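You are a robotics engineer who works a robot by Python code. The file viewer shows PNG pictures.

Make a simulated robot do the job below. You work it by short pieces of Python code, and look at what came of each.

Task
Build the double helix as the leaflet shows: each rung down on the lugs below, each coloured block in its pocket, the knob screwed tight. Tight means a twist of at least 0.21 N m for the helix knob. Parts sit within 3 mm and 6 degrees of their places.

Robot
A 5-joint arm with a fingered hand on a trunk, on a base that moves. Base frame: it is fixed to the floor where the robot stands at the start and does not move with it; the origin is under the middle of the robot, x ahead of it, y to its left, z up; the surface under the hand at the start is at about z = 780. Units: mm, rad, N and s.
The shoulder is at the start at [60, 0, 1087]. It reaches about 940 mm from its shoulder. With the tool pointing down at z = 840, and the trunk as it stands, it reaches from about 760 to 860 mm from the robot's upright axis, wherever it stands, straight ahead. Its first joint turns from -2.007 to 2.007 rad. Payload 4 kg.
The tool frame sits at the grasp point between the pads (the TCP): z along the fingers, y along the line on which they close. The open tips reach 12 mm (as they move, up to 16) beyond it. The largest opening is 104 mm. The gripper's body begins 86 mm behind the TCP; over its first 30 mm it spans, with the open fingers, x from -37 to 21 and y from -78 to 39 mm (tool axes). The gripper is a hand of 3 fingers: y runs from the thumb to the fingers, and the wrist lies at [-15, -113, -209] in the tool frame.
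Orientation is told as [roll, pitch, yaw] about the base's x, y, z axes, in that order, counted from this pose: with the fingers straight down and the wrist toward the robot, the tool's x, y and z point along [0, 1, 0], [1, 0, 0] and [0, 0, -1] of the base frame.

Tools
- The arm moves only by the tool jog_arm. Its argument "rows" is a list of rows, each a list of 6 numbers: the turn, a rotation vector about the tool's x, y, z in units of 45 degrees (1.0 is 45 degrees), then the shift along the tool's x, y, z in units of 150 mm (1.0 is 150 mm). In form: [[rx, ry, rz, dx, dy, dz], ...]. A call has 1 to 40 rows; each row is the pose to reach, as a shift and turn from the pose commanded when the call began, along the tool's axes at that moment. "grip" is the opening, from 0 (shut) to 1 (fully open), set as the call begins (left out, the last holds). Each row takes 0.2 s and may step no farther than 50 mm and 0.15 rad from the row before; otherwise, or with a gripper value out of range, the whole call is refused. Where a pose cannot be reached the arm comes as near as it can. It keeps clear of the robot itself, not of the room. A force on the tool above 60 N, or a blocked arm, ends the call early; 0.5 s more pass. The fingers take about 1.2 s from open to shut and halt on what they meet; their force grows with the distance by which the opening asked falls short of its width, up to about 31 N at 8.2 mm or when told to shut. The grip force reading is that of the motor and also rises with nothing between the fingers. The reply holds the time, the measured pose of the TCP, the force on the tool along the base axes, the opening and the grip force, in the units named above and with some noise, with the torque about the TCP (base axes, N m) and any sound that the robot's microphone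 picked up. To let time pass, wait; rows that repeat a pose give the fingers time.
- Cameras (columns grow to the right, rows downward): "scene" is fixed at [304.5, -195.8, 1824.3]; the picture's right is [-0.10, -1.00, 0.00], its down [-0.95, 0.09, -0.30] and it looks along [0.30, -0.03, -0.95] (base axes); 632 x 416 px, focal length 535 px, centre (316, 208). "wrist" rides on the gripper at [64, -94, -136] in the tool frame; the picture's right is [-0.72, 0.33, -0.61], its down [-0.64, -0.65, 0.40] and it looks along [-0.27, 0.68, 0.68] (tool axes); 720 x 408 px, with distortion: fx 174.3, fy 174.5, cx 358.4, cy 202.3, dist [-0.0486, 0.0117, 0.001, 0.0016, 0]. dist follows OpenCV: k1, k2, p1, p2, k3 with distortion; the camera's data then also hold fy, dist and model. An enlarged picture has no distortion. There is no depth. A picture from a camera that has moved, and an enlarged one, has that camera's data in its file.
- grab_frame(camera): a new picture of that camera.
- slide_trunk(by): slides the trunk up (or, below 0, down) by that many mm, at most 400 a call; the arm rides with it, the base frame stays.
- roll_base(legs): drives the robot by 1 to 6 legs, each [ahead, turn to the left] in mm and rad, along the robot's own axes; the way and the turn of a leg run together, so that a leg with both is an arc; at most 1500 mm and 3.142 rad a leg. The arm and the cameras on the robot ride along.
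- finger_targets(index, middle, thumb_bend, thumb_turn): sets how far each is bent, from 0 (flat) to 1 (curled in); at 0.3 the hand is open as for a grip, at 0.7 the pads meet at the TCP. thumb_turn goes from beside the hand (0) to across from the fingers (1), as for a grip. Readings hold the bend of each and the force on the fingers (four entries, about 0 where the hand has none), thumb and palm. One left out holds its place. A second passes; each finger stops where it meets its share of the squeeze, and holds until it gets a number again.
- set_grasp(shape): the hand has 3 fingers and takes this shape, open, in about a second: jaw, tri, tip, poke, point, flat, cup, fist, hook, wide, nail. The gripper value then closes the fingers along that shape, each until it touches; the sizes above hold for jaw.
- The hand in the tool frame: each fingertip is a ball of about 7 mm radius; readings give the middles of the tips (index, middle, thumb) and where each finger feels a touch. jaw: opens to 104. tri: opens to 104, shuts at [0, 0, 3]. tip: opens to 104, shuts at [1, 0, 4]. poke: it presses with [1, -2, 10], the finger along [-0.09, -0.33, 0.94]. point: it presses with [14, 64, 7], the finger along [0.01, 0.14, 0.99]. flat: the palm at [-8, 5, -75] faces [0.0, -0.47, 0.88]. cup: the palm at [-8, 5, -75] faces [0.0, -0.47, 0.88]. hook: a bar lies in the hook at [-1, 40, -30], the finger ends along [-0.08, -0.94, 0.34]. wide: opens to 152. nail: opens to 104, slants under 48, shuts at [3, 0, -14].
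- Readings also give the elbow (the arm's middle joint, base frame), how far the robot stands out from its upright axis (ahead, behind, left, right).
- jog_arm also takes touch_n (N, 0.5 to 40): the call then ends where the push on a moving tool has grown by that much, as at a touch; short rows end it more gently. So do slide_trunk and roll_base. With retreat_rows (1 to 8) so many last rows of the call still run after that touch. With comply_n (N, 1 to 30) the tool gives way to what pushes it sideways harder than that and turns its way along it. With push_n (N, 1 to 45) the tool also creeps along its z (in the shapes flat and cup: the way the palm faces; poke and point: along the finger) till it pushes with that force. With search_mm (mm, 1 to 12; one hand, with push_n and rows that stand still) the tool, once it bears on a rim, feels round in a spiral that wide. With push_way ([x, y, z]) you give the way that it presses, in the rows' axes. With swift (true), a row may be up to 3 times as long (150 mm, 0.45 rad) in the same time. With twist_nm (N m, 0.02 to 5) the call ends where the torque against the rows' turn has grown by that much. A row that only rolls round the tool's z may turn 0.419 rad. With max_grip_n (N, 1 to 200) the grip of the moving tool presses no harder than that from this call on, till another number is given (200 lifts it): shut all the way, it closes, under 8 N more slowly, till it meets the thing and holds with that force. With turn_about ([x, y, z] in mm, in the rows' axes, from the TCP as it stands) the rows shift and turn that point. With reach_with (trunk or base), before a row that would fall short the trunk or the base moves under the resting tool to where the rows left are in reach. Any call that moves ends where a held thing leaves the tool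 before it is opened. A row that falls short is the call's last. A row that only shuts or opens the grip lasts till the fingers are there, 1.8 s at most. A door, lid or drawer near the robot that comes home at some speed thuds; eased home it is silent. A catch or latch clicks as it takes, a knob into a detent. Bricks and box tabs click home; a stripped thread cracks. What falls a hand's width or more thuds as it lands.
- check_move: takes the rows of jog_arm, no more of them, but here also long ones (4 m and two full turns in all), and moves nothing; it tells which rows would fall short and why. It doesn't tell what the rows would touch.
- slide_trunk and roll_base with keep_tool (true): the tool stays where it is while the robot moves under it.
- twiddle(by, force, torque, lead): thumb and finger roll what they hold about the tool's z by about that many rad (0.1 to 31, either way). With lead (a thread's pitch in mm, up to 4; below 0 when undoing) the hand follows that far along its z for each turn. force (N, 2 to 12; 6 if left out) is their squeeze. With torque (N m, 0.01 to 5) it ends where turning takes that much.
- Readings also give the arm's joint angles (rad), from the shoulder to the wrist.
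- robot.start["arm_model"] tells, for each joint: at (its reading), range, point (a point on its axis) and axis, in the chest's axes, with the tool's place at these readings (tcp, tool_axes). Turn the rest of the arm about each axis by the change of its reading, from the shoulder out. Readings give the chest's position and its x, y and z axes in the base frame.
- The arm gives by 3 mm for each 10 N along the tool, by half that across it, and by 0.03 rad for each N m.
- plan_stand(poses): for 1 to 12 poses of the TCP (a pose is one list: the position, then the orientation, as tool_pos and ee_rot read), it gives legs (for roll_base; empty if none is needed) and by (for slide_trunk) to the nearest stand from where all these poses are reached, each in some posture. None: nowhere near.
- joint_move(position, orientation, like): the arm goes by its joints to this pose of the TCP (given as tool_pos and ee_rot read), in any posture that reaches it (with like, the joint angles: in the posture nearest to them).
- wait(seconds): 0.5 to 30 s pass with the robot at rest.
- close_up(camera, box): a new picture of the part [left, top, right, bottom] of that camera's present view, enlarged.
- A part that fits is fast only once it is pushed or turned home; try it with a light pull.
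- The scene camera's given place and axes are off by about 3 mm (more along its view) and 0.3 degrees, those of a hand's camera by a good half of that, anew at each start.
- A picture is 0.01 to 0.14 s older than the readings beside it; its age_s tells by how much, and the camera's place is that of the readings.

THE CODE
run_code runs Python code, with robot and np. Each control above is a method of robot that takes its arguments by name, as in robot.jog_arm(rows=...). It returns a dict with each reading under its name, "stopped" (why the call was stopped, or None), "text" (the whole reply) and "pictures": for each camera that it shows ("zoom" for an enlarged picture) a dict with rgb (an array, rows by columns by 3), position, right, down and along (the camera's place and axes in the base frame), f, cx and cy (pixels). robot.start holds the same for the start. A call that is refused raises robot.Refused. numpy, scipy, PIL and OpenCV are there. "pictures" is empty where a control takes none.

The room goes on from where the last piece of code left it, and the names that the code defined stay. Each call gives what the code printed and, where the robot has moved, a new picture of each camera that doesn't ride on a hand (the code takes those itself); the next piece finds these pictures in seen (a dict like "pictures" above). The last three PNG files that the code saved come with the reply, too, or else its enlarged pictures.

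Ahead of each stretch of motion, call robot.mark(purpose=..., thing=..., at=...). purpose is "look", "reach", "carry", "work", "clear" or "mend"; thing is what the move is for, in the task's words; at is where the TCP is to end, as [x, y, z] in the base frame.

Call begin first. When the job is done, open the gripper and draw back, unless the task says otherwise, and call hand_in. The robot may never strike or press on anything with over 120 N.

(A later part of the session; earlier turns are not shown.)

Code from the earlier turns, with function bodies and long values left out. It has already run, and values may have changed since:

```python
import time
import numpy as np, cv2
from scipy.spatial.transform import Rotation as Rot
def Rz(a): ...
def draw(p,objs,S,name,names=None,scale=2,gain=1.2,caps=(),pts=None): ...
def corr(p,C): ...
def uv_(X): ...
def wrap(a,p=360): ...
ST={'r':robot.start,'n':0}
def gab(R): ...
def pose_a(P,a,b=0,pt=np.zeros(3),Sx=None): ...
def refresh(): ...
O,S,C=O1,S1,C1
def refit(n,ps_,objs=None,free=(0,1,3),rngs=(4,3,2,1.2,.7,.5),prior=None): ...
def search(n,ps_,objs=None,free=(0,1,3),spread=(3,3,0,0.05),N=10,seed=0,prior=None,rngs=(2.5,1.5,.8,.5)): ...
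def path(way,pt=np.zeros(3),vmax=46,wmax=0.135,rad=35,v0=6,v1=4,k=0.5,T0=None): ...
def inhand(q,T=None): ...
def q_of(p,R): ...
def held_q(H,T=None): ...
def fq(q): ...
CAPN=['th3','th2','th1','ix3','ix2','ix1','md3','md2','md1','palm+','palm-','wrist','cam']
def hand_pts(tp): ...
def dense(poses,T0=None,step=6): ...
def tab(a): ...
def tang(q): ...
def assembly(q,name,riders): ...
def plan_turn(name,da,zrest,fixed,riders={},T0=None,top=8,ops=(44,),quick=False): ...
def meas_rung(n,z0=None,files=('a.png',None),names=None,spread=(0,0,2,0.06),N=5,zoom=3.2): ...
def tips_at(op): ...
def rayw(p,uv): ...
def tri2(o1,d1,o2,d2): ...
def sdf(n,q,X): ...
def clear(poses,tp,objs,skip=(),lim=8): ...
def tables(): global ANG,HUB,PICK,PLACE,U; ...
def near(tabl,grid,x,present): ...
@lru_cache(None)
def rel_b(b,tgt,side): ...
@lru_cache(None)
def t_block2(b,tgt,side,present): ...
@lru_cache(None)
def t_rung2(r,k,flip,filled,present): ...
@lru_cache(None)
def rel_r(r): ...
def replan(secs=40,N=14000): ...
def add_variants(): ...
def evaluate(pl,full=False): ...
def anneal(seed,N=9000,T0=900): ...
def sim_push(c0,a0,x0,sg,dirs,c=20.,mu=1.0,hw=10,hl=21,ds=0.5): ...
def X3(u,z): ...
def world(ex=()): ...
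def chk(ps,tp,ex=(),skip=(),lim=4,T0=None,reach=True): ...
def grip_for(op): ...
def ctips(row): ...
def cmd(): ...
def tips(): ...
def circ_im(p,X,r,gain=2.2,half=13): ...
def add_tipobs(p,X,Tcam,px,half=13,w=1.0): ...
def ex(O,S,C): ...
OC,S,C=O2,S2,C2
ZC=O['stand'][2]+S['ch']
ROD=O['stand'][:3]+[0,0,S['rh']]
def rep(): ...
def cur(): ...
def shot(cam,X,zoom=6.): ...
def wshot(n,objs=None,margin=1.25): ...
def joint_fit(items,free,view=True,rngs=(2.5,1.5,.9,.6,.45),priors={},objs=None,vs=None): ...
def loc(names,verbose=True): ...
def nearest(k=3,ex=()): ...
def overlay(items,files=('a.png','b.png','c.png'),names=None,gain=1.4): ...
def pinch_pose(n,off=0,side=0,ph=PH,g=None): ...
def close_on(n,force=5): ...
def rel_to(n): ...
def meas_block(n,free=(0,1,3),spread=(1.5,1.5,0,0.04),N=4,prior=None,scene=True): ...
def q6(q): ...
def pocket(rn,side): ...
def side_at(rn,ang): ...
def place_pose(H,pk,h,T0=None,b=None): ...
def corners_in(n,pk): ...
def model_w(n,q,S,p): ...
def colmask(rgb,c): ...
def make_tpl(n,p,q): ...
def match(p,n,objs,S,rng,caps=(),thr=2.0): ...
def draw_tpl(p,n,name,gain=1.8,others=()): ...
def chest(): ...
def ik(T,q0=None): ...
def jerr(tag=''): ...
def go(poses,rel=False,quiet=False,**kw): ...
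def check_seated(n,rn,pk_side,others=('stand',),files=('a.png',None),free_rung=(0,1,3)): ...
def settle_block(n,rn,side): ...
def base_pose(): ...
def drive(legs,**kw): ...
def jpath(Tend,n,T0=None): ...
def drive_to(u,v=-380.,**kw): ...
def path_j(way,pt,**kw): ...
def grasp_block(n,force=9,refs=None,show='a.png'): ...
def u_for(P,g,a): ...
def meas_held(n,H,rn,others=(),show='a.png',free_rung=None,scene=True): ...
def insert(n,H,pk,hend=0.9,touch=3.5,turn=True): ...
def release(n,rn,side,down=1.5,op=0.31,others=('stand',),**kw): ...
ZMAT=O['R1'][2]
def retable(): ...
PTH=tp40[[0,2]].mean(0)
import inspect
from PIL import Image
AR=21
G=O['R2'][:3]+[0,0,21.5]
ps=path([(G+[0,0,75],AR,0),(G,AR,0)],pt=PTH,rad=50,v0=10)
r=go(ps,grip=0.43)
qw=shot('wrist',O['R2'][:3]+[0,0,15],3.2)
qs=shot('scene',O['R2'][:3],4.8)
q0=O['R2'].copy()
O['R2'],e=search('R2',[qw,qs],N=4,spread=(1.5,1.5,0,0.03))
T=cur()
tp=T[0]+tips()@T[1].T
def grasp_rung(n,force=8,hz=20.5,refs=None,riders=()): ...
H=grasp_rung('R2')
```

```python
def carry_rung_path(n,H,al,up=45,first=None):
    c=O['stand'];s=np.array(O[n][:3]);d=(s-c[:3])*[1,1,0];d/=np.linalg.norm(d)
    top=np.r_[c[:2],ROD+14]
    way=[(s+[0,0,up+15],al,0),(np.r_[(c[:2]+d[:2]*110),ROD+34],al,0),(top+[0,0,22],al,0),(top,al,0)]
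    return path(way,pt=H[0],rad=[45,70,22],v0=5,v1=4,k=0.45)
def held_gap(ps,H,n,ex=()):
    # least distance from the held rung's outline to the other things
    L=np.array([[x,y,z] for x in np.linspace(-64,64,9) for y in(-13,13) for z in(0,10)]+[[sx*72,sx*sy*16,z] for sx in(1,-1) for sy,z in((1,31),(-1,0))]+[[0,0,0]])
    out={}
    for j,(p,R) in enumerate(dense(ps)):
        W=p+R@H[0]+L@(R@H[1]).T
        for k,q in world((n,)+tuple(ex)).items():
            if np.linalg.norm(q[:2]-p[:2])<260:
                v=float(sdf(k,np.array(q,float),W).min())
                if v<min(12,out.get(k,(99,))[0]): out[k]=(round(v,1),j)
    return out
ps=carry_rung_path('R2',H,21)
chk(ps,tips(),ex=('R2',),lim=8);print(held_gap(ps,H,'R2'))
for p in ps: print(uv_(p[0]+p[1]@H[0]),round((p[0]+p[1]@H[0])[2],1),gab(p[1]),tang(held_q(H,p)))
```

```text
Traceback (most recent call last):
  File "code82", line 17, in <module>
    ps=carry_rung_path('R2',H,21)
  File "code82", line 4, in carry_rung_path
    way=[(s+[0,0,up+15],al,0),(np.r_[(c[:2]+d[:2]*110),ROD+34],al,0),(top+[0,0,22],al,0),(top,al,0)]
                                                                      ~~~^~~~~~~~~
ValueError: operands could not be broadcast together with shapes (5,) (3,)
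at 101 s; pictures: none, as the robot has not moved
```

```python
print(ROD,ZC,ZMAT)
ZR=float(ROD[2])
def carry_rung_path(n,H,al,up=45):
    c=O['stand'];s=np.array(O[n][:3]);d=(s-c[:3])*[1,1,0];d/=np.linalg.norm(d)
    top=np.r_[ROD[:2],ZR+14]
    way=[(s+[0,0,up+15],al,0),(np.r_[(c[:2]+d[:2]*110),ZR+34],al,0),(top+[0,0,22],al,0),(top,al,0)]
    return path(way,pt=H[0],rad=[45,70,22],v0=5,v1=4,k=0.45)
def held_gap(ps,H,n,ex=()):
    L=np.array([[x,y,z] for x in np.linspace(-64,64,9) for y in(-13,13) for z in(0,10)]+[[sx*72,sx*sy*16,z] for sx in(1,-1) for sy,z in((1,31),(-1,0))]+[[0,0,0]])
    out={}
    for j,(p,R) in enumerate(dense(ps)):
        W=p+R@H[0]+L@(R@H[1]).T
        for k,q in world((n,)+tuple(ex)).items():
            if np.linalg.norm(q[:2]-p[:2])<260:
                v=float(sdf(k,np.array(q,float),W).min())
                if v<min(12,out.get(k,(99,))[0]): out[k]=(round(v,1),j)
    return out
ps=carry_rung_path('R2',H,21)
chk(ps,tips(),ex=('R2',),lim=8);print(held_gap(ps,H,'R2'))
for p in ps: print(uv_(p[0]+p[1]@H[0]),round((p[0]+p[1]@H[0])[2],1),gab(p[1]),round(tang(held_q(H,p)),1))
```

```text
[ 593.74   22.53 1016.68] 806.3330680581242 789.0758841204982
17 rows; every row is in reach ; gaps {}
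{}
[ 31.43 266.84] 794.8 [-36.24  21.    -0.05] 90.7
[ 31.43 266.84] 803.9 [-36.25  21.    -0.04] 90.7
[ 30.66 266.54] 817.8 [-36.19  21.    -0.03] 90.8
[ 26.5  264.96] 838.7 [-35.86  21.    -0.01] 91.1
[ 12.91 259.78] 867.9 [-34.75  21.    -0.  ] 92.2
[-14.04 249.5 ] 900.3 [-32.47  21.     0.  ] 94.5
[-42.1 238.8] 932.1 [-29.99  21.     0.  ] 97.0
[-70.17 228.1 ] 963.8 [-27.42  21.     0.  ] 99.5
[-98.24 217.4 ] 995.6 [-24.75  21.     0.  ] 102.2
[-128.42  205.89] 1024.9 [-21.78  21.    -0.  ] 105.2
[-164.39  192.18] 1045.3 [-18.12  21.     0.  ] 108.8
[-200.57  178.39] 1051.7 [-14.34  21.     0.  ] 112.6
[-225.09  169.04] 1052.2 [-11.73  21.     0.  ] 115.2
[-240.81  163.04] 1050.1 [-10.05  21.     0.  ] 116.9
[-248.03  160.29] 1042.5 [-9.28 21.    0.  ] 117.7
[-249.57  159.7 ] 1035.4 [-9.11 21.    0.  ] 117.8
[-249.7   159.65] 1030.7 [-9.1 21.   0. ] 117.9
at 101 s; pictures: scene
```

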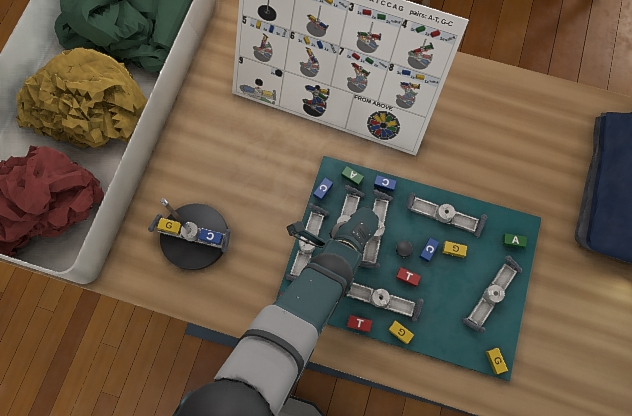

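```python
robot.mark(purpose='carry',thing='rung 2',at=list(map(float,np.r_[ROD[:2],ZC+27.3+25])))
r=go(ps)
def meas_over_rod(n,H,refs=('stand',),N=5,files=('a.png','b.png')):
    refresh();O[n]=held_q(H);loc(list(refs));O[n]=held_q(H)
    qw=shot('wrist',O[n][:3]+[0,0,12],3.0);qs=shot('scene',O[n][:3]+[0,0,10],3.8)
    q0=O[n].copy();O[n],e=search(n,[qw,qs],free=range(6),spread=(1,1,1,.02,.03,.03),N=N)
    H2=inhand(O[n]);print(n,'vs rod',(O[n][:3]-ROD).round(2),'angle %.1f'%tang(O[n]),'tilt',fq(O[n])[4:],e,'in-hand change',H2[0]-H[0],np.degrees(Rot.from_matrix(H2[1]@H[1].T).as_rotvec()))
    for p,f in zip((qw,qs),files):
        if f: draw(corr(p,C),O,S,f,names=[n,'stand'],caps=p['caps'],gain=1.5)
    return H2
H2=meas_over_rod('R2',H,refs=('stand','R6','G1','C4'))
```

```text
17 rows t 104.7 pos [ 595.    21.9 1055.3] gab [-9.1 21.1  0. ] F [0.4, 0.3, 0.4] T [-0.01, 0.01, 0.01] open 26.9 grip 7.6 stop None | err [-0.23  0.66  1.34] []
view [-0.16 -1.85  0.01  0.87 -0.12 -0.75] tool shift [ 1.15 -0.14 -0.6 ] {'standw': (65, 84), 'R6w': (102, 155), 'G1w': (38, 46), 'C4w': (15, 21)}
R2 vs rod [ 0.48  2.15 15.16] angle 116.1 tilt [ 3.44 -0.35] (66, 146, 0.146) in-hand change [ 1.17 -1.31 -0.  ] [0.99 2.87 2.22]
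at 105 s; pictures: scene, a.png, b.png
```

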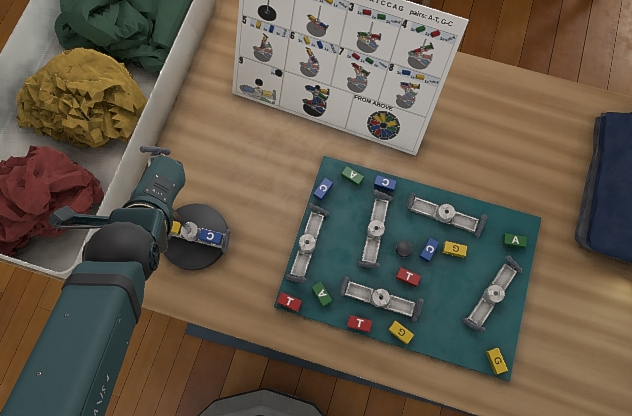

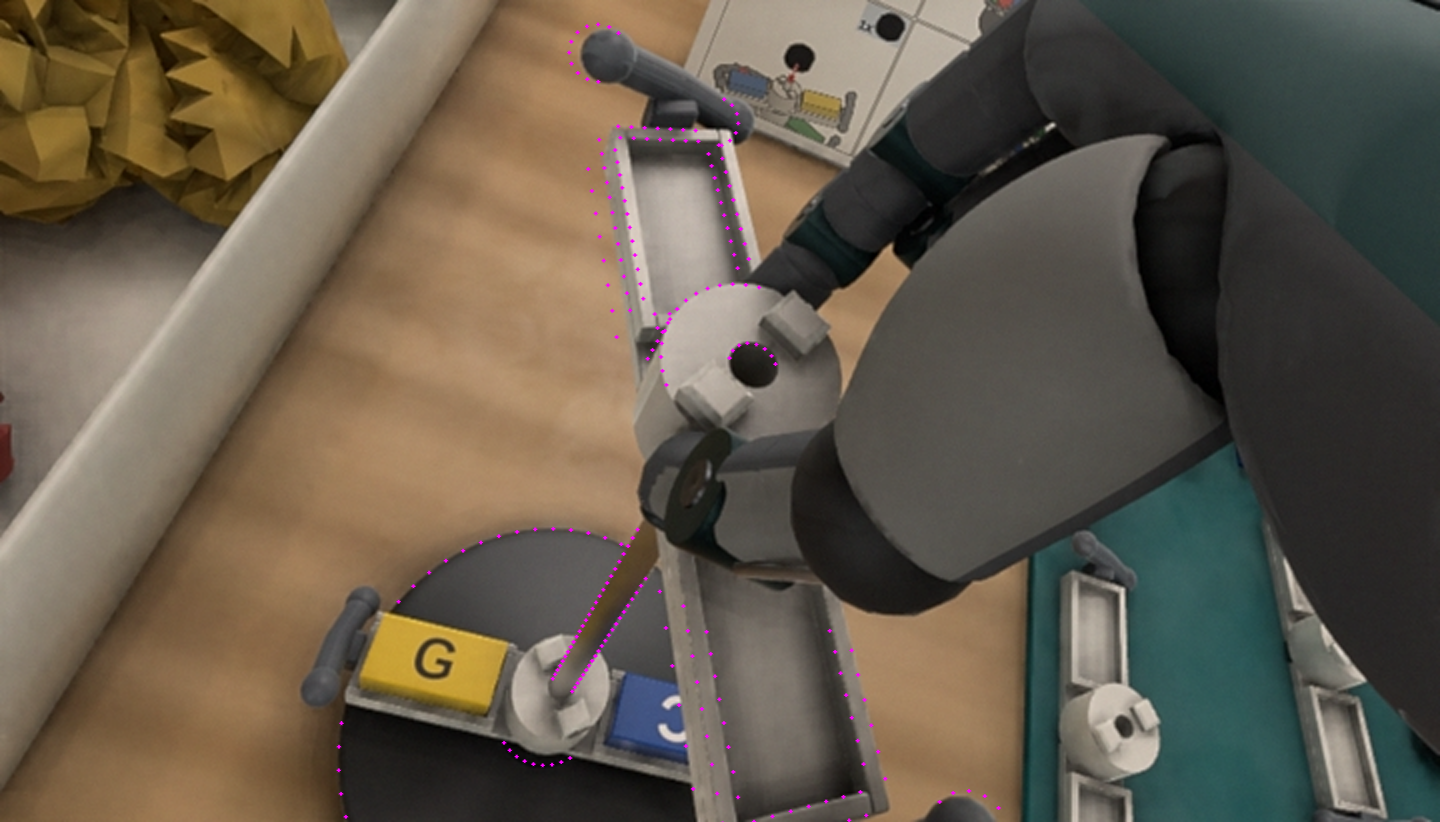

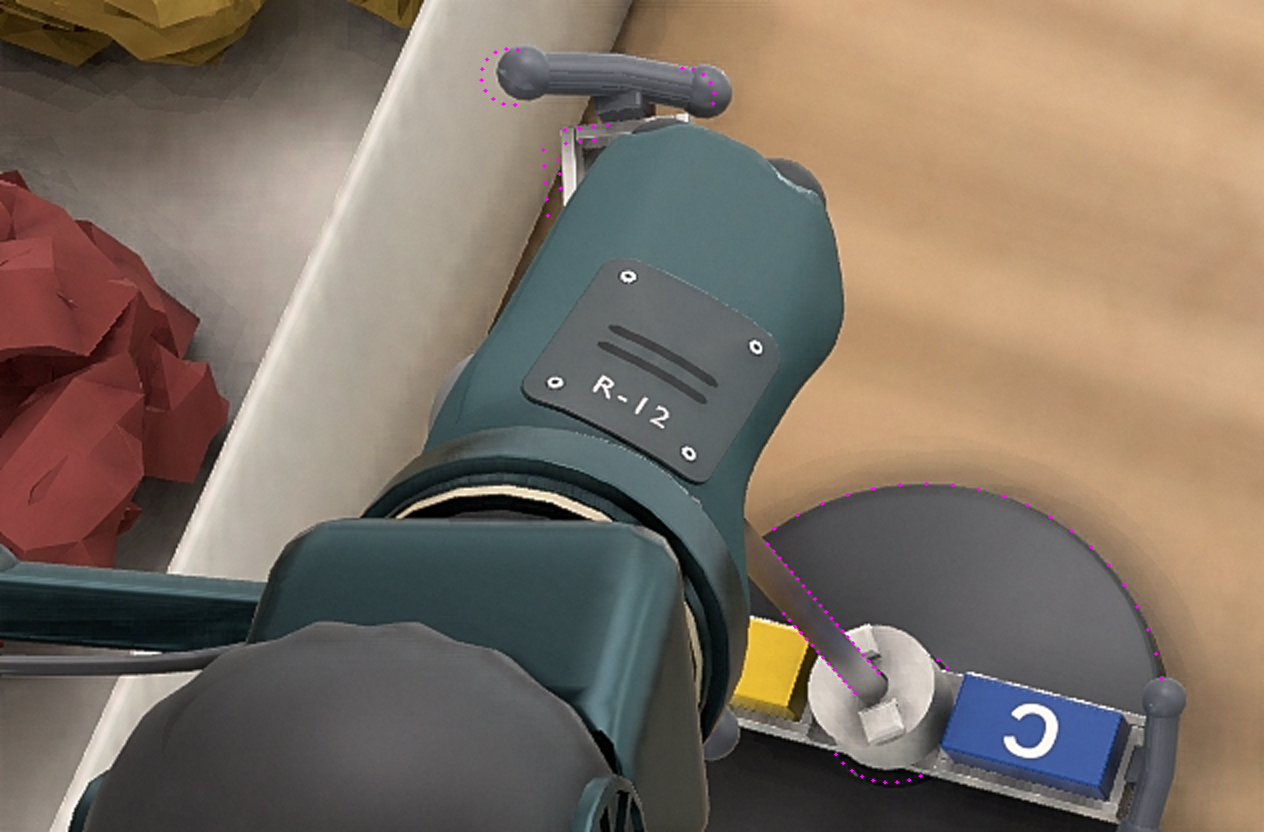

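```python
def meas_over_rod(n,H,refs=('stand',),N=8,files=('a.png',None),yaw=0.09):
    refresh();O[n]=held_q(H);loc(list(refs));O[n]=held_q(H)
    qw=shot('wrist',O[n][:3]+[0,0,12],3.0);qs=shot('scene',O[n][:3]+[0,0,10],3.8)
    q0=O[n].copy();O[n],e=search(n,[qw,qs],free=(0,1,2,3),spread=(1,1,.5,yaw),N=N,rngs=(3,2,1.2,.7))
    O[n],e=search(n,[qw,qs],free=range(6),spread=(.7,.7,.7,.01,.03,.02),N=4)
    H2=inhand(O[n]);print(n,'vs rod',(O[n][:3]-ROD).round(2),'angle %.1f'%tang(O[n]),'tilt',fq(O[n])[4:],e,'in-hand change',H2[0]-H[0],np.degrees(Rot.from_matrix(H2[1]@H[1].T).as_rotvec()))
    for p,f in zip((qw,qs),files):
        if f: draw(corr(p,C),O,S,f,names=[n,'stand'],caps=p['caps'],gain=1.5)
    return H2
H2=meas_over_rod('R2',H,refs=('stand','R6','G1','C4'),files=('a.png','b.png'))
```

```text
view [-0.19 -1.81  0.11  0.88 -0.11 -0.7 ] tool shift [ 1.15 -0.13 -0.55] {'standw': (64, 83), 'R6w': (101, 155), 'G1w': (38, 46), 'C4w': (16, 22)}
R2 vs rod [ 0.8   0.18 14.95] angle 114.3 tilt [-0.13 -0.54] (121, 181, 0.088) in-hand change [-0.34  0.   -0.3 ] [-1.62 -0.03  3.16]
at 105 s; pictures: a.png, b.png
```

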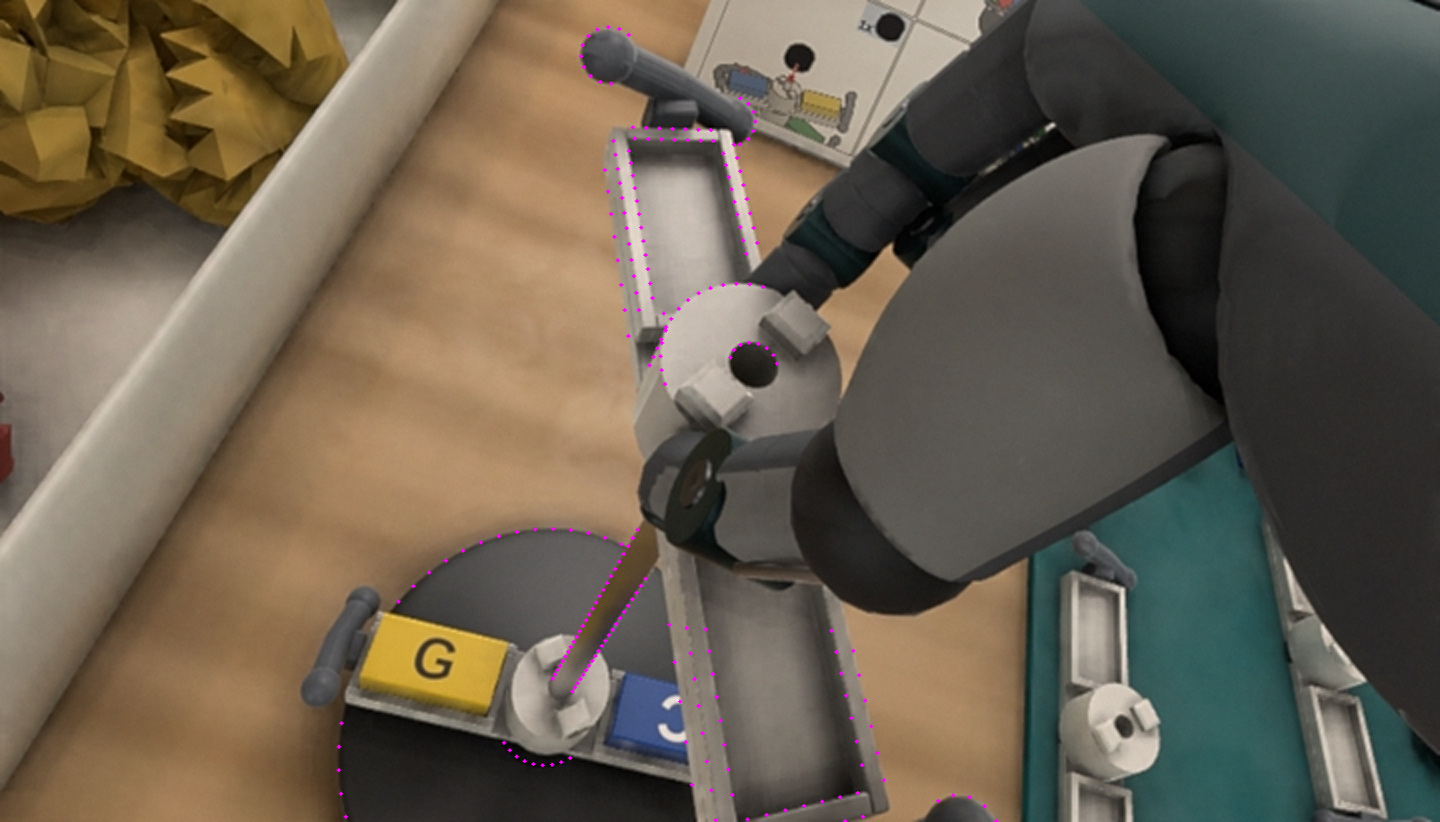

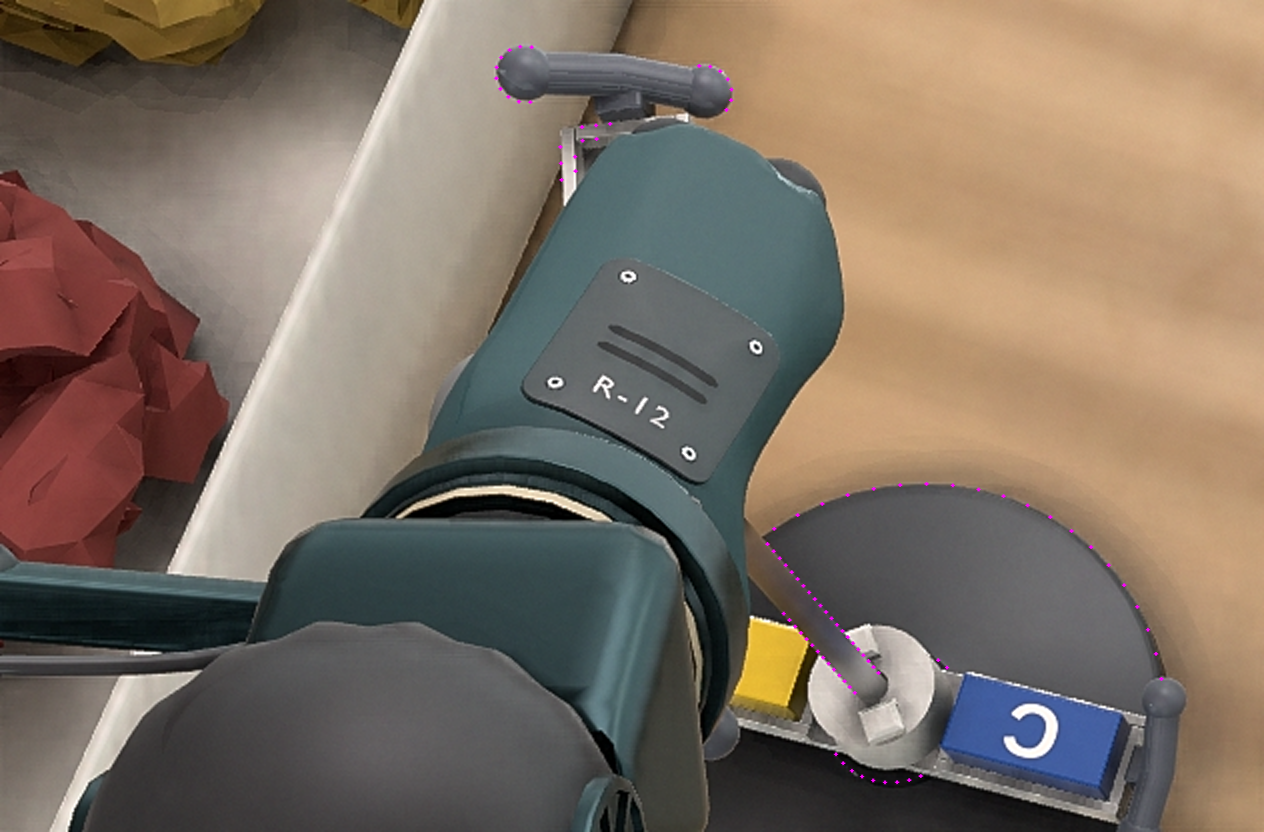

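```python
H=H2
def line_to(H,dz,**kw):
    T=cur();g=gab(T[1]);return path([(ROD+[0,0,dz],g[1],g[2])],pt=H[0],**kw)
T=cur();g=gab(T[1]);s=O['R2'][:3]
ps=[pose_a(np.r_[ROD[:2]+(s[:2]-ROD[:2])*f,ZR+z],g[1],g[2],H[0]) for f,z in((0.5,11.5),(0,7.5),(0,4.5),(0,2.5))]
r=go(ps,rel=True)
H=meas_over_rod('R2',H,refs=('stand','R6','G1','C4'),yaw=0.03,N=4)
```

```text
4 rows t 105.8 pos [ 593.9   20.7 1042. ] gab [-9.2 21.1 -0.1] F [-0.8, 0.1, -0.1] T [-0.02, 0.02, 0.02] open 26.2 grip 8.3 stop None | err [-1.06 -0.66 -0.26] []
view [-0.22 -1.12  0.17 -0.07  0.08 -1.01] tool shift [ 0.11  0.06 -0.91] {'standw': (60, 86), 'R6w': (89, 145), 'G1w': (38, 46), 'C4w': (13, 18)}
R2 vs rod [-1.09 -1.35  1.21] angle 116.0 tilt [-0.88 -0.84] (128, 187, 0.073) in-hand change [-0.7   0.27 -0.15] [ 0.06 -0.51 -1.91]
at 106 s; pictures: scene, a.png
```

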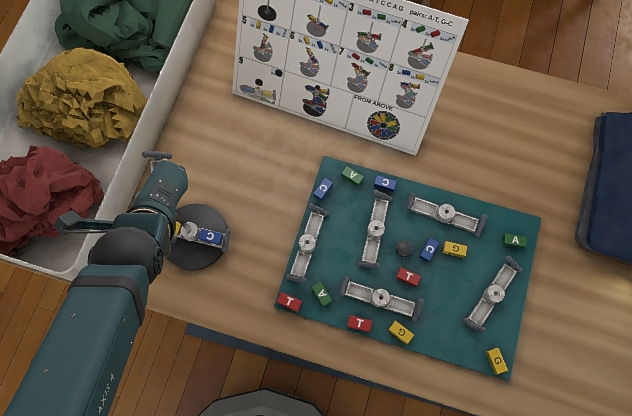

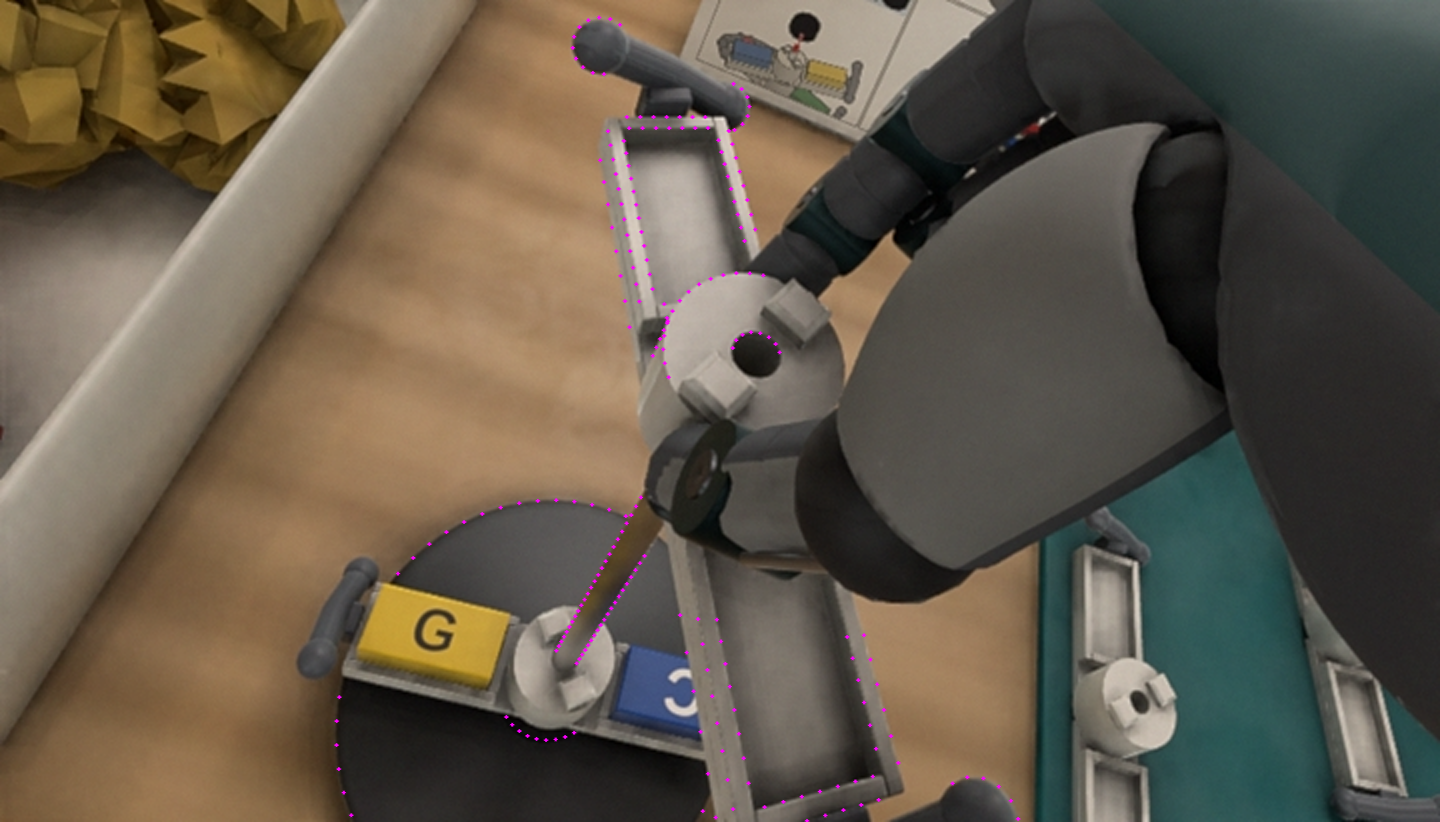

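```python
print('cmd-cur',cmd()[0]-cur()[0])
T=cur();g=gab(T[1]);s=O['R2'][:3]
def thread_rows(H,zs,lat=None):
    T=cur();g=gab(T[1]);return [pose_a(np.r_[ROD[:2],ZR+z],g[1],g[2],H[0]) for z in zs]
ps=thread_rows(H,[1.2,0.2,-1.2,-3,-5,-7.5,-10.5,-14,-18,-22.5,-27,-31,-34])
r=go(ps,rel=0.6,touch_n=7)
H=meas_over_rod('R2',H,refs=('stand','R6','G1','C4'),yaw=0.05,N=5)
```

```text
cmd-cur [-0.07  0.2   0.44]
13 rows t 108.8 pos [ 595.    22.9 1007.4] gab [-9.1 21.1 -0.1] F [-0.3, -2.1, -0.2] T [-0.02, 0.01, -0.01] open 26.2 grip 8.5 stop None | err [ 0.61  0.14 -0.57] []
view [ 1.19  0.22 -0.4  -0.24 -0.05  0.66] tool shift [-0.3   0.1   0.58] {'standw': (55, 94), 'R6w': (103, 140), 'G1w': (34, 40), 'C4w': (10, 13)}
R2 vs rod [  0.11   0.05 -33.8 ] angle 114.7 tilt [-1.24  0.06] (128, 193, 0.094) in-hand change [-0.2  -0.02 -0.28] [-0.11 -0.81  1.54]
at 109 s; pictures: scene, a.png
```

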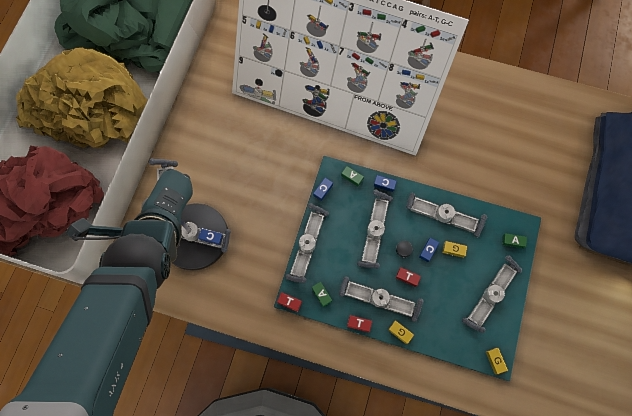

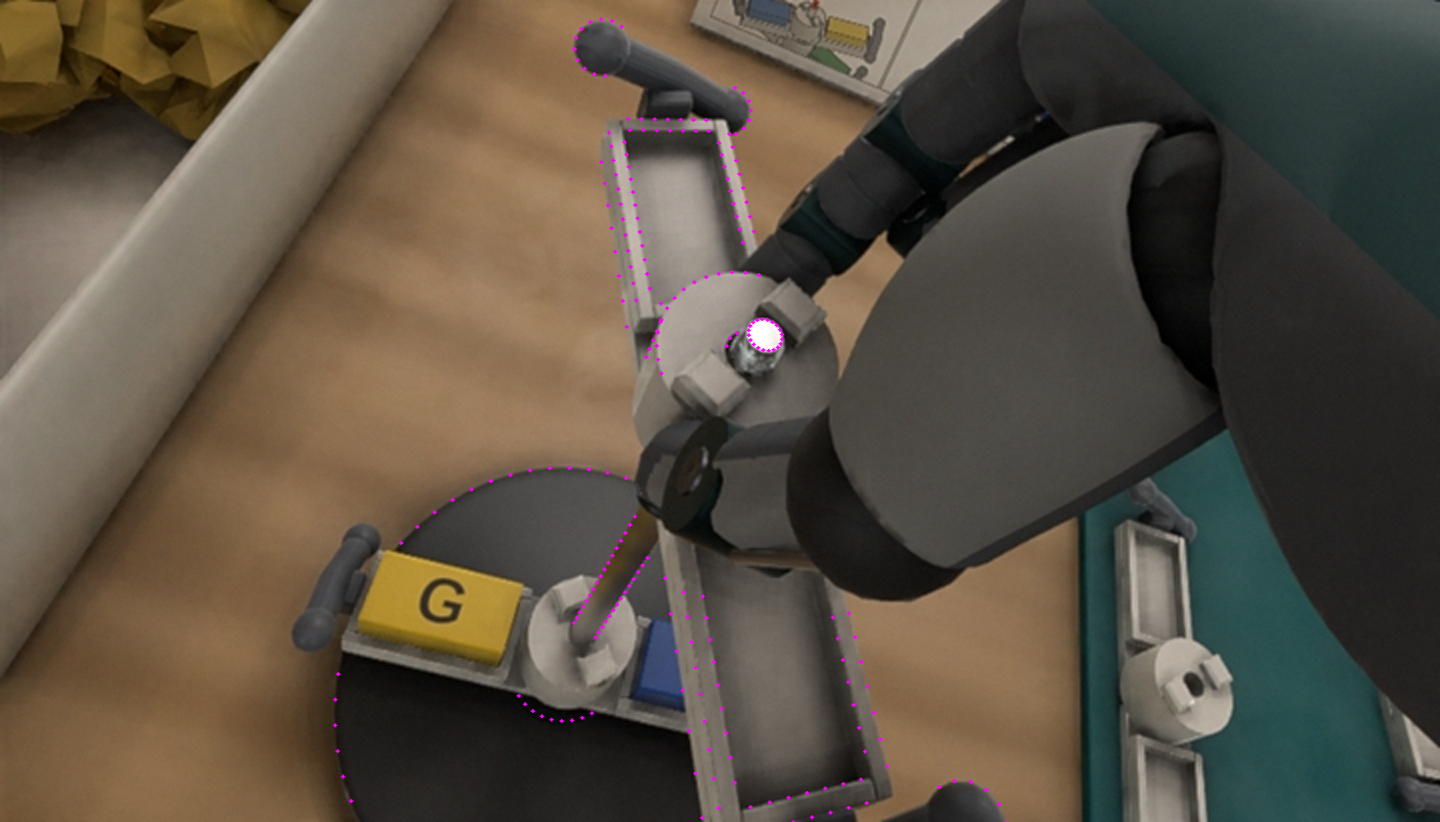

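```python
def seat(k): return ZC+S['hh']*(k-1)
def slide_rows(H,z,vmax=7):
    T=cur();g=gab(T[1]);return path([(np.r_[ROD[:2],z],g[1],g[2])],pt=H[0],vmax=vmax,v0=4,v1=2,k=0.25)
ps=slide_rows(H,seat(2)+3.6)
cl=chk(ps,tips(),ex=('R2',),lim=10)
chk(ps[-2:],tips_at(49),ex=('R2',),lim=10,T0=ps[-3])
if min([v[0] for v in cl.values()]+[9])>4:
    r=go(ps,rel=0.5,max_grip_n=5,touch_n=8)
    print('rung bottom above collar',held_q(H)[2]-ZC)
```

```text
24 rows; every row is in reach ; gaps {('th3', 'stand'): (9.1, 0), ('ix3', 'stand'): (8.6, 20), ('md3', 'stand'): (7.8, 2), ('md2', 'stand'): (6.8, 2), ('palm+', 'stand'): (6.5, 11)}
2 rows;  ; gaps {('palm+', 'stand'): (6.6, 0), ('md3', 'stand'): (7.8, 0), ('md2', 'stand'): (6.8, 0)}
24 rows t 115.2 pos [593.7  22.7 861.8] gab [-9.1 21.1 -0.1] F [-0.6, -0.6, 2.3] T [-0.03, 0.03, 0.01] open 26.2 grip 4.8 stop None | err [-0.21  0.35  1.54] []
rung bottom above collar 32.45164412190593
at 115 s; pictures: scene
```

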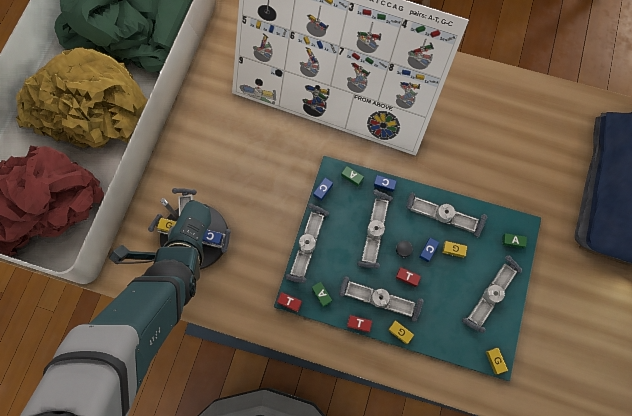

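```python
O['R2']=held_q(H)
T=cur();robot.mark(purpose='clear',thing='rung 2',at=list(map(float,T[0])))
r=go([T]*2,rel=True,grip=0.47)
refresh();O['R2']=np.array(O['R2'][:4]);loc(['stand','R6','G1'])
_=meas_rung('R2',z0=seat(2)+3.4,names=['R2','R6'],files=('a.png','b.png'))
```

```text
2 rows t 116.6 pos [593.2  22.8 861.7] gab [-9.1 21.1  0. ] F [-0.3, 0.3, 0.5] T [-0.03, -0.01, -0.01] open 49.2 grip 0.0 stop None | err [-0.37 -1.24 -1.66] ['mean force: [-0.24, -0.3, 0.62]']
view [-0.07 -0.97  0.42  0.05  0.93  0.09] tool shift [0.22 0.95 0.17] {'standw': (29, 49), 'R6w': (63, 93), 'G1w': (51, 52)}
R2 off rod [0.02 0.56] above collar 32.42 angle 114.1 (130, 178, 0.092)
at 117 s; pictures: scene, a.png, b.png
```

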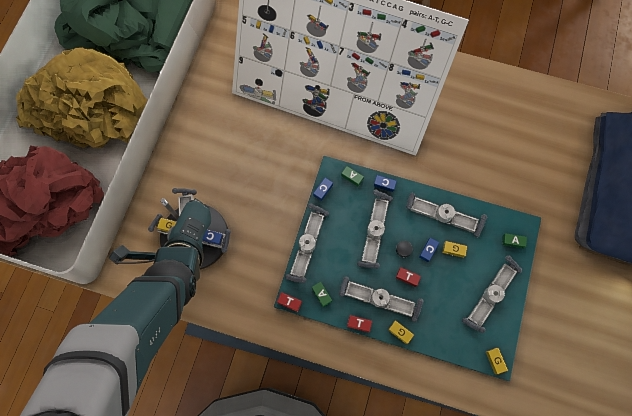

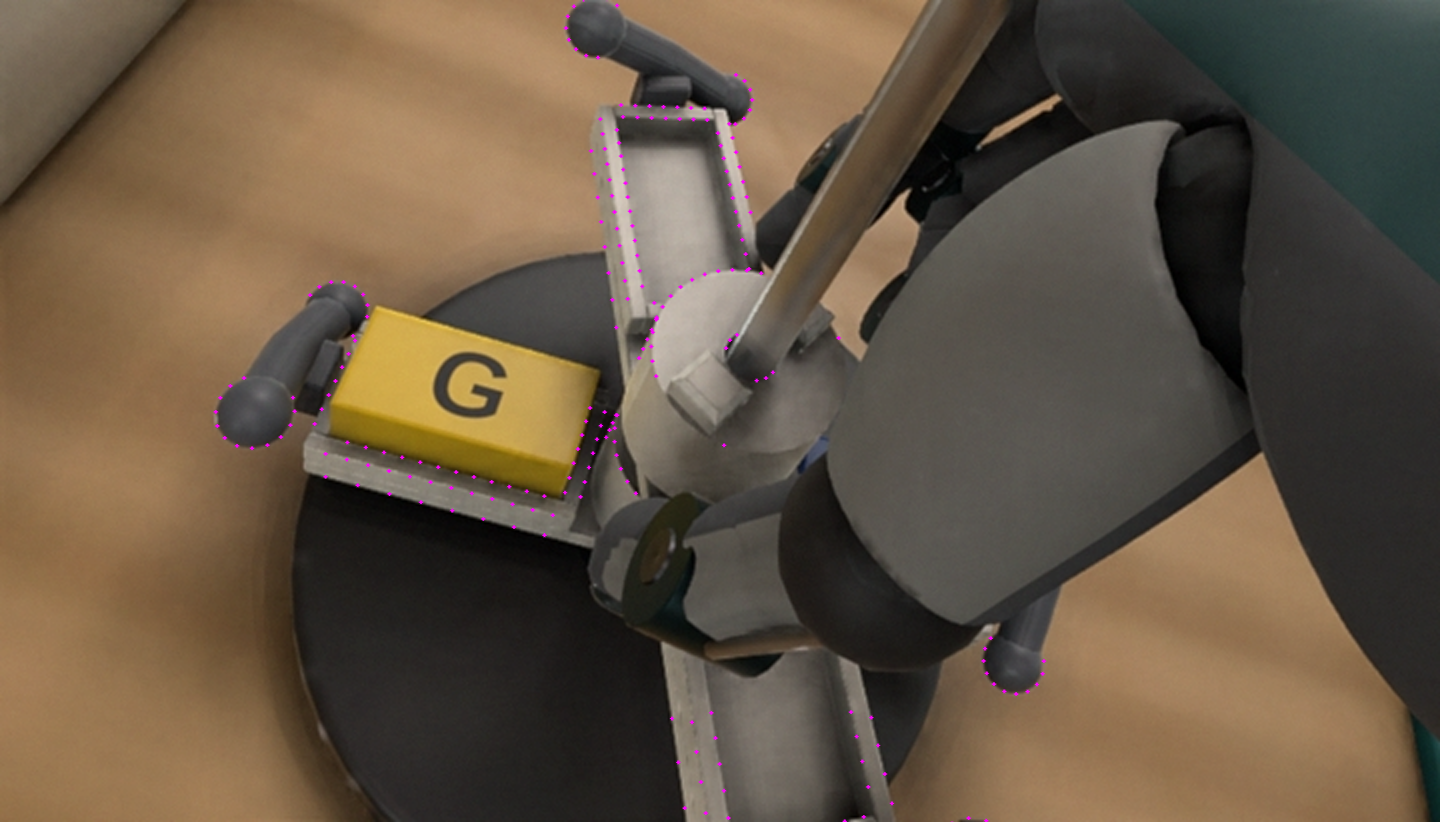

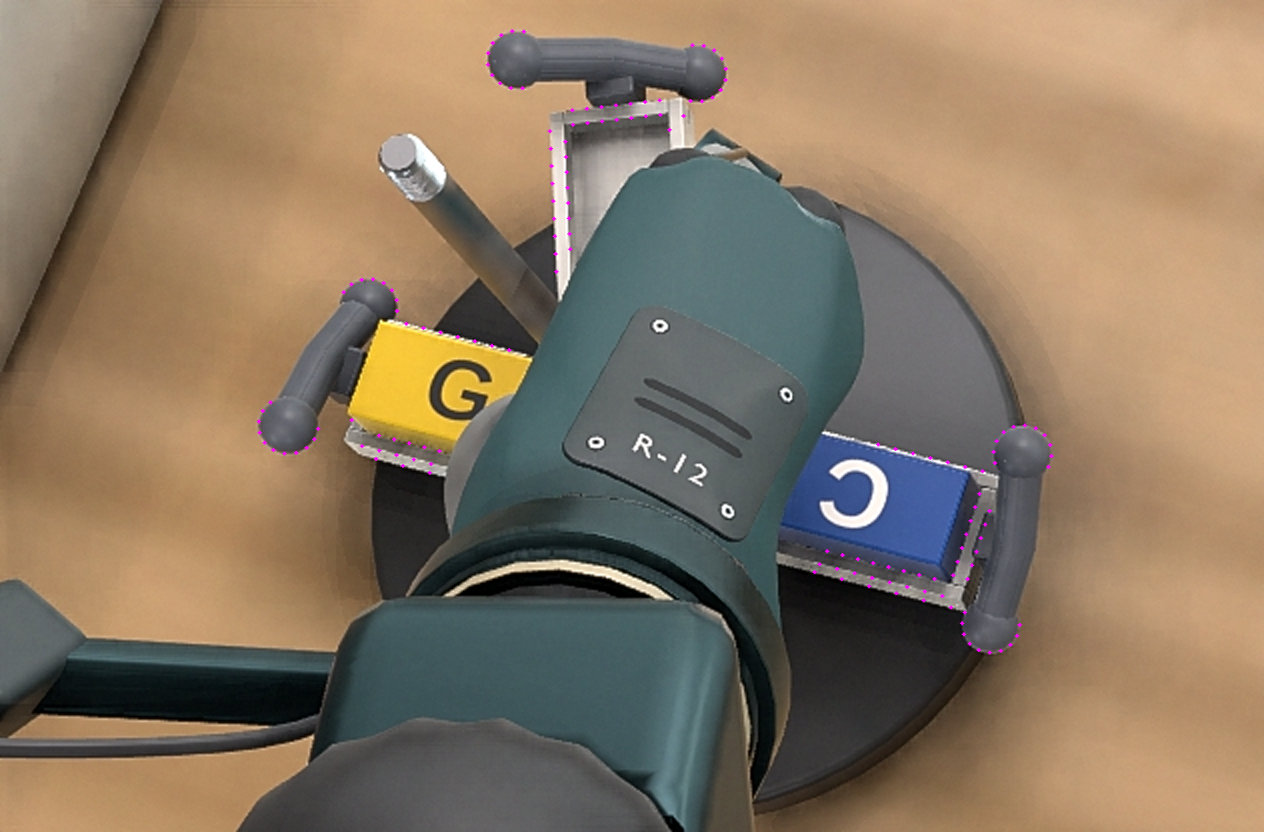

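```python
fixed={n:O[n] for n in ('stand','R6','C4','G1')}
zr=O['R2'][2];da=39.0-tang(O['R2']);print(da)
import time as _t;t0=_t.time()
res=plan_turn('R2',da,zr,fixed,top=12)
print(_t.time()-t0);print(res if res is None else res[:3])
```

```text
-75.05509297153316
2.4770987033843994
[]
at 117 s; pictures: none, as the robot has not moved
```

```python
print(CAPN)
X_,R__,I_=hand_pts(tips_at(10));print(X_.shape,[(CAPN[i],X_[I_==i][0].round(0),X_[I_==i][-1].round(0),R__[I_==i][0]) for i in sorted(set(I_))])
print(tips(),tips_at(49))
print(assembly(O['R2'],'R2',{}))
def gaps(PS,tp,obs,soft=(),HP=None):
    """least gap per pose; for things in soft the tip balls themselves are left out"""
    X,R_,I=HP or hand_pts(tp);near=np.minimum(np.linalg.norm(X-tp[0],axis=1),np.linalg.norm(X-tp[2],axis=1))<13;out=[]
    for j,(p,R) in enumerate(PS):
        W=p+X@R.T;ob=obs[j] if isinstance(obs,list) else obs;m=(99,'')
        for n,q in list(ob.items())+[('room',None)]:
            d=sdf(n,q if q is None else np.array(q,float),W)-R_
            if n in soft: d=np.where(near,99,d+2.5)
            k=d.argmin()
            if d[k]<m[0]: m=(float(d[k]),CAPN[I[k]]+'/'+n)
        out.append(m)
    return out
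def quad(v,t): return v[0]*2*(t-.5)*(t-1)-v[1]*4*t*(t-1)+v[2]*2*t*(t-.5)
def push_way(c,z,a0,a1,d,n=9,gap0=5,filled=False,tp=None):
    sg=np.sign(a1-a0);tp=tips_at(d['op']) if tp is None else tp;mid=tp[[0,2]].mean(0);way=[];aa=[];cr=[]
    for t,gp in [(0,gap0)]+[(t,0) for t in np.linspace(0,1,n)]:
        a=a0+(a1-a0)*t;r,al,be=[quad(d[k],t) for k in('r','al','be')];e=Rz(tab(a))@[1,0,0];nr=-sg*(Rz(tab(a))@[0,1,0])
        P=np.r_[c[:2],z]+r*e+25*nr
        for it in range(2):
            R=pose_a(P,al,be,mid)[1];D=(tp[[0,2]]-mid)@R.T;hz=d.get('hz',7)-D[:,2].min();zt=hz+D[:,2]
            need=np.where(zt<15,13.4+np.sqrt(np.maximum(49-np.maximum(zt-10.1,0)**2,0)),17 if filled else -99)
            if filled: need=np.where(zt<27,np.maximum(need,17),-99)
            k=np.argmax(need-D@nr);P=np.r_[c[:2],z+hz]+(r-D[k]@e)*e+(need[k]-D[k]@nr+gp)*nr
        way.append((P,al,be));aa.append(a);cr.append(k)
    return way,aa,mid,cr
def turn_eval(name,da,z,fixed,d,riders={},n=6,HP=None,tp=None):
    c=O['stand'];a0=tang(O[name])+180*d['arm'];way,aa,mid,cr=push_way(c,z,a0,a0+da,d,n,filled=bool(riders),tp=tp)
    PS=[pose_a(w[0],w[1],w[2],mid) for w in way]
    ob=[{**fixed,**asm(np.r_[c[:2],z,O[name][3]+np.radians(a-a0)],name,riders)} for a in aa]
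    return PS,gaps(PS,tips_at(d['op']) if tp is None else tp,ob,soft=(name,)+tuple(riders),HP=HP),way,cr
def asm(q,name,riders):
    o={name:np.array(q[:4])}
    for n,side in riders.items(): o[n]=np.r_[q[:3]+Rz(q[3])@[41.47*(1 if side==0 else -1),0,S['pz']],q[3]]
    return o
t0=_t.time();d=dict(op=6,arm=0 if abs(wrap(tang(O['R2'])-294))<90 else 1,r=(46,46,46),al=(15,10,5),be=(0,0,0))
PS,gp,way,cr=turn_eval('R2',da,zr,fixed,d);print(gp,cr,_t.time()-t0)
```

```text
['th3', 'th2', 'th1', 'ix3', 'ix2', 'ix1', 'md3', 'md2', 'md1', 'palm+', 'palm-', 'wrist', 'cam']
(113, 3) [('th3', array([  0., -14.,   3.]), array([  4., -29., -19.]), np.float64(7.5)), ('th2', array([  4., -29., -19.]), array([  9., -36., -54.]), np.float64(10.0)), ('th1', array([  9., -36., -54.]), array([  9., -28., -92.]), np.float64(13.5)), ('ix3', array([ 0., 12.,  4.]), array([ 1., 25., -4.]), np.float64(7.0)), ('ix2', array([ 1., 25., -4.]), array([  2.,  36., -24.]), np.float64(8.5)), ('ix1', array([  2.,  36., -24.]), array([  3.,  28., -64.]), np.float64(10.5)), ('md3', array([ -9.,  -4., -47.]), array([ -9.,   3., -33.]), np.float64(8.0)), ('md2', array([ -9.,   3., -33.]), array([-12.,  31., -22.]), np.float64(9.0)), ('md1', array([-12.,  31., -22.]), array([-17.,  27., -64.]), np.float64(10.5)), ('palm+', array([  3.,  24., -76.]), array([   0.,  -55., -128.]), np.float64(19.0)), ('palm-', array([-19.,  24., -76.]), array([ -20.,  -55., -128.]), np.float64(19.0)), ('wrist', array([ -15.,  -70., -150.]), array([ -15., -113., -209.]), np.float64(42.0)), ('cam', array([  66., -100., -142.]), array([  10.,  -95., -165.]), np.float64(20.0))]
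[[  0.    32.06   3.81]
 [ -8.93  -4.09 -47.95]
 [  0.   -32.95   2.8 ]] [[  0.3   31.45   4.13]
 [ -8.8   -3.5  -47.  ]
 [  0.1  -33.05   3.03]]
{'R2': array([593.77,  23.1 , 838.75,   0.02])}
[(0.016796628932188362, 'th2/R2'), (-0.47269228274048114, 'th2/R2'), (-1.0362566106351219, 'th2/R2'), (1.1225447222082794, 'th3/R2'), (-0.5432824372350913, 'ix2/R2'), (-0.8478708680582718, 'ix2/R2'), (-0.8327262887837383, 'ix2/R2')] [np.int64(1), np.int64(1), np.int64(1), np.int64(0), np.int64(0), np.int64(0), np.int64(0)] 0.01669168472290039
at 117 s; pictures: none, as the robot has not moved
```

```python
from scipy.optimize import differential_evolution as DE
def dec(x,arm,op): return dict(op=op,arm=arm,r=tuple(x[0:3]),al=tuple(x[3:6]),be=tuple(x[6:9]),hz=x[9])
def opt_turn(name,da,z,fixed,arm,op,riders={},want=4.5,seed=0,it=22,pop=6,g0=None,alr=(-35,40),ber=(-30,25)):
    HP=hand_pts(tips_at(op));g0=gab(cur()[1]) if g0 is None else g0
    def cost(x):
        d=dec(x,arm,op);PS,gp,way,cr=turn_eval(name,da,z,fixed,d,riders,n=6,HP=HP);g=np.array([v[0] for v in gp])
        sm=sum(abs(np.diff(x[i:i+3])).sum() for i in(3,6))*0.02+abs(np.diff(x[0:3])).sum()*0.02+0.012*(abs(x[3]-g0[1])+abs(x[6]-g0[2]))+0.03*np.maximum(46-x[0:3],0).sum()+0.15*abs(x[9]-7)
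        return (np.maximum(want-g,0)).max()*2+np.maximum(want-g,0).mean()+sm
    r=DE(cost,[(32,58)]*3+[alr]*3+[ber]*3+[(5,9)],seed=seed,maxiter=it,popsize=pop,polish=False,init='sobol',mutation=(0.4,0.8),recombination=0.85)
    from scipy.optimize import minimize
    r=minimize(cost,r.x,method='Nelder-Mead',options=dict(maxfev=400,initial_simplex=np.vstack([r.x,r.x+np.diag([2]*3+[4]*6+[0.5])])),bounds=[(32,58)]*3+[(alr[0]-5,alr[1]+5)]*3+[(ber[0]-5,ber[1]+5)]*3+[(4.5,9.5)])
    d=dec(r.x,arm,op);PS,gp,way,cr=turn_eval(name,da,z,fixed,d,riders,n=6,HP=HP)
    print('arm',arm,'(%.0f)'%(tang(O[name])+180*arm),'op',op,'cost %.2f'%r.fun,{k:np.round(v,1).tolist() for k,v in d.items()},'min',min(gp),'pusher',''.join('it'[k] for k in cr));return r.fun,d
t0=_t.time();arm=d['arm'];RES=[opt_turn('R2',da,zr,fixed,arm,op,it=14,pop=5) for op in(20,49)];print(_t.time()-t0)
```

```text
arm 1 (294) op 20 cost 0.69 {'op': 20, 'arm': 1, 'r': [42.8, 42.8, 45.9], 'al': [23.2, 23.4, 23.3], 'be': [5.7, -1.3, -8.9], 'hz': 7.3} min (4.500179984334885, 'th2/R2') pusher ttttiii
arm 1 (294) op 49 cost 0.35 {'op': 49, 'arm': 1, 'r': [44.6, 44.5, 46.1], 'al': [6.8, 6.7, 6.6], 'be': [-0.1, -2.0, -2.5], 'hz': 7.0} min (4.501341278914229, 'th2/R2') pusher tttiiii
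22.157539129257202
at 117 s; pictures: none, as the robot has not moved
```

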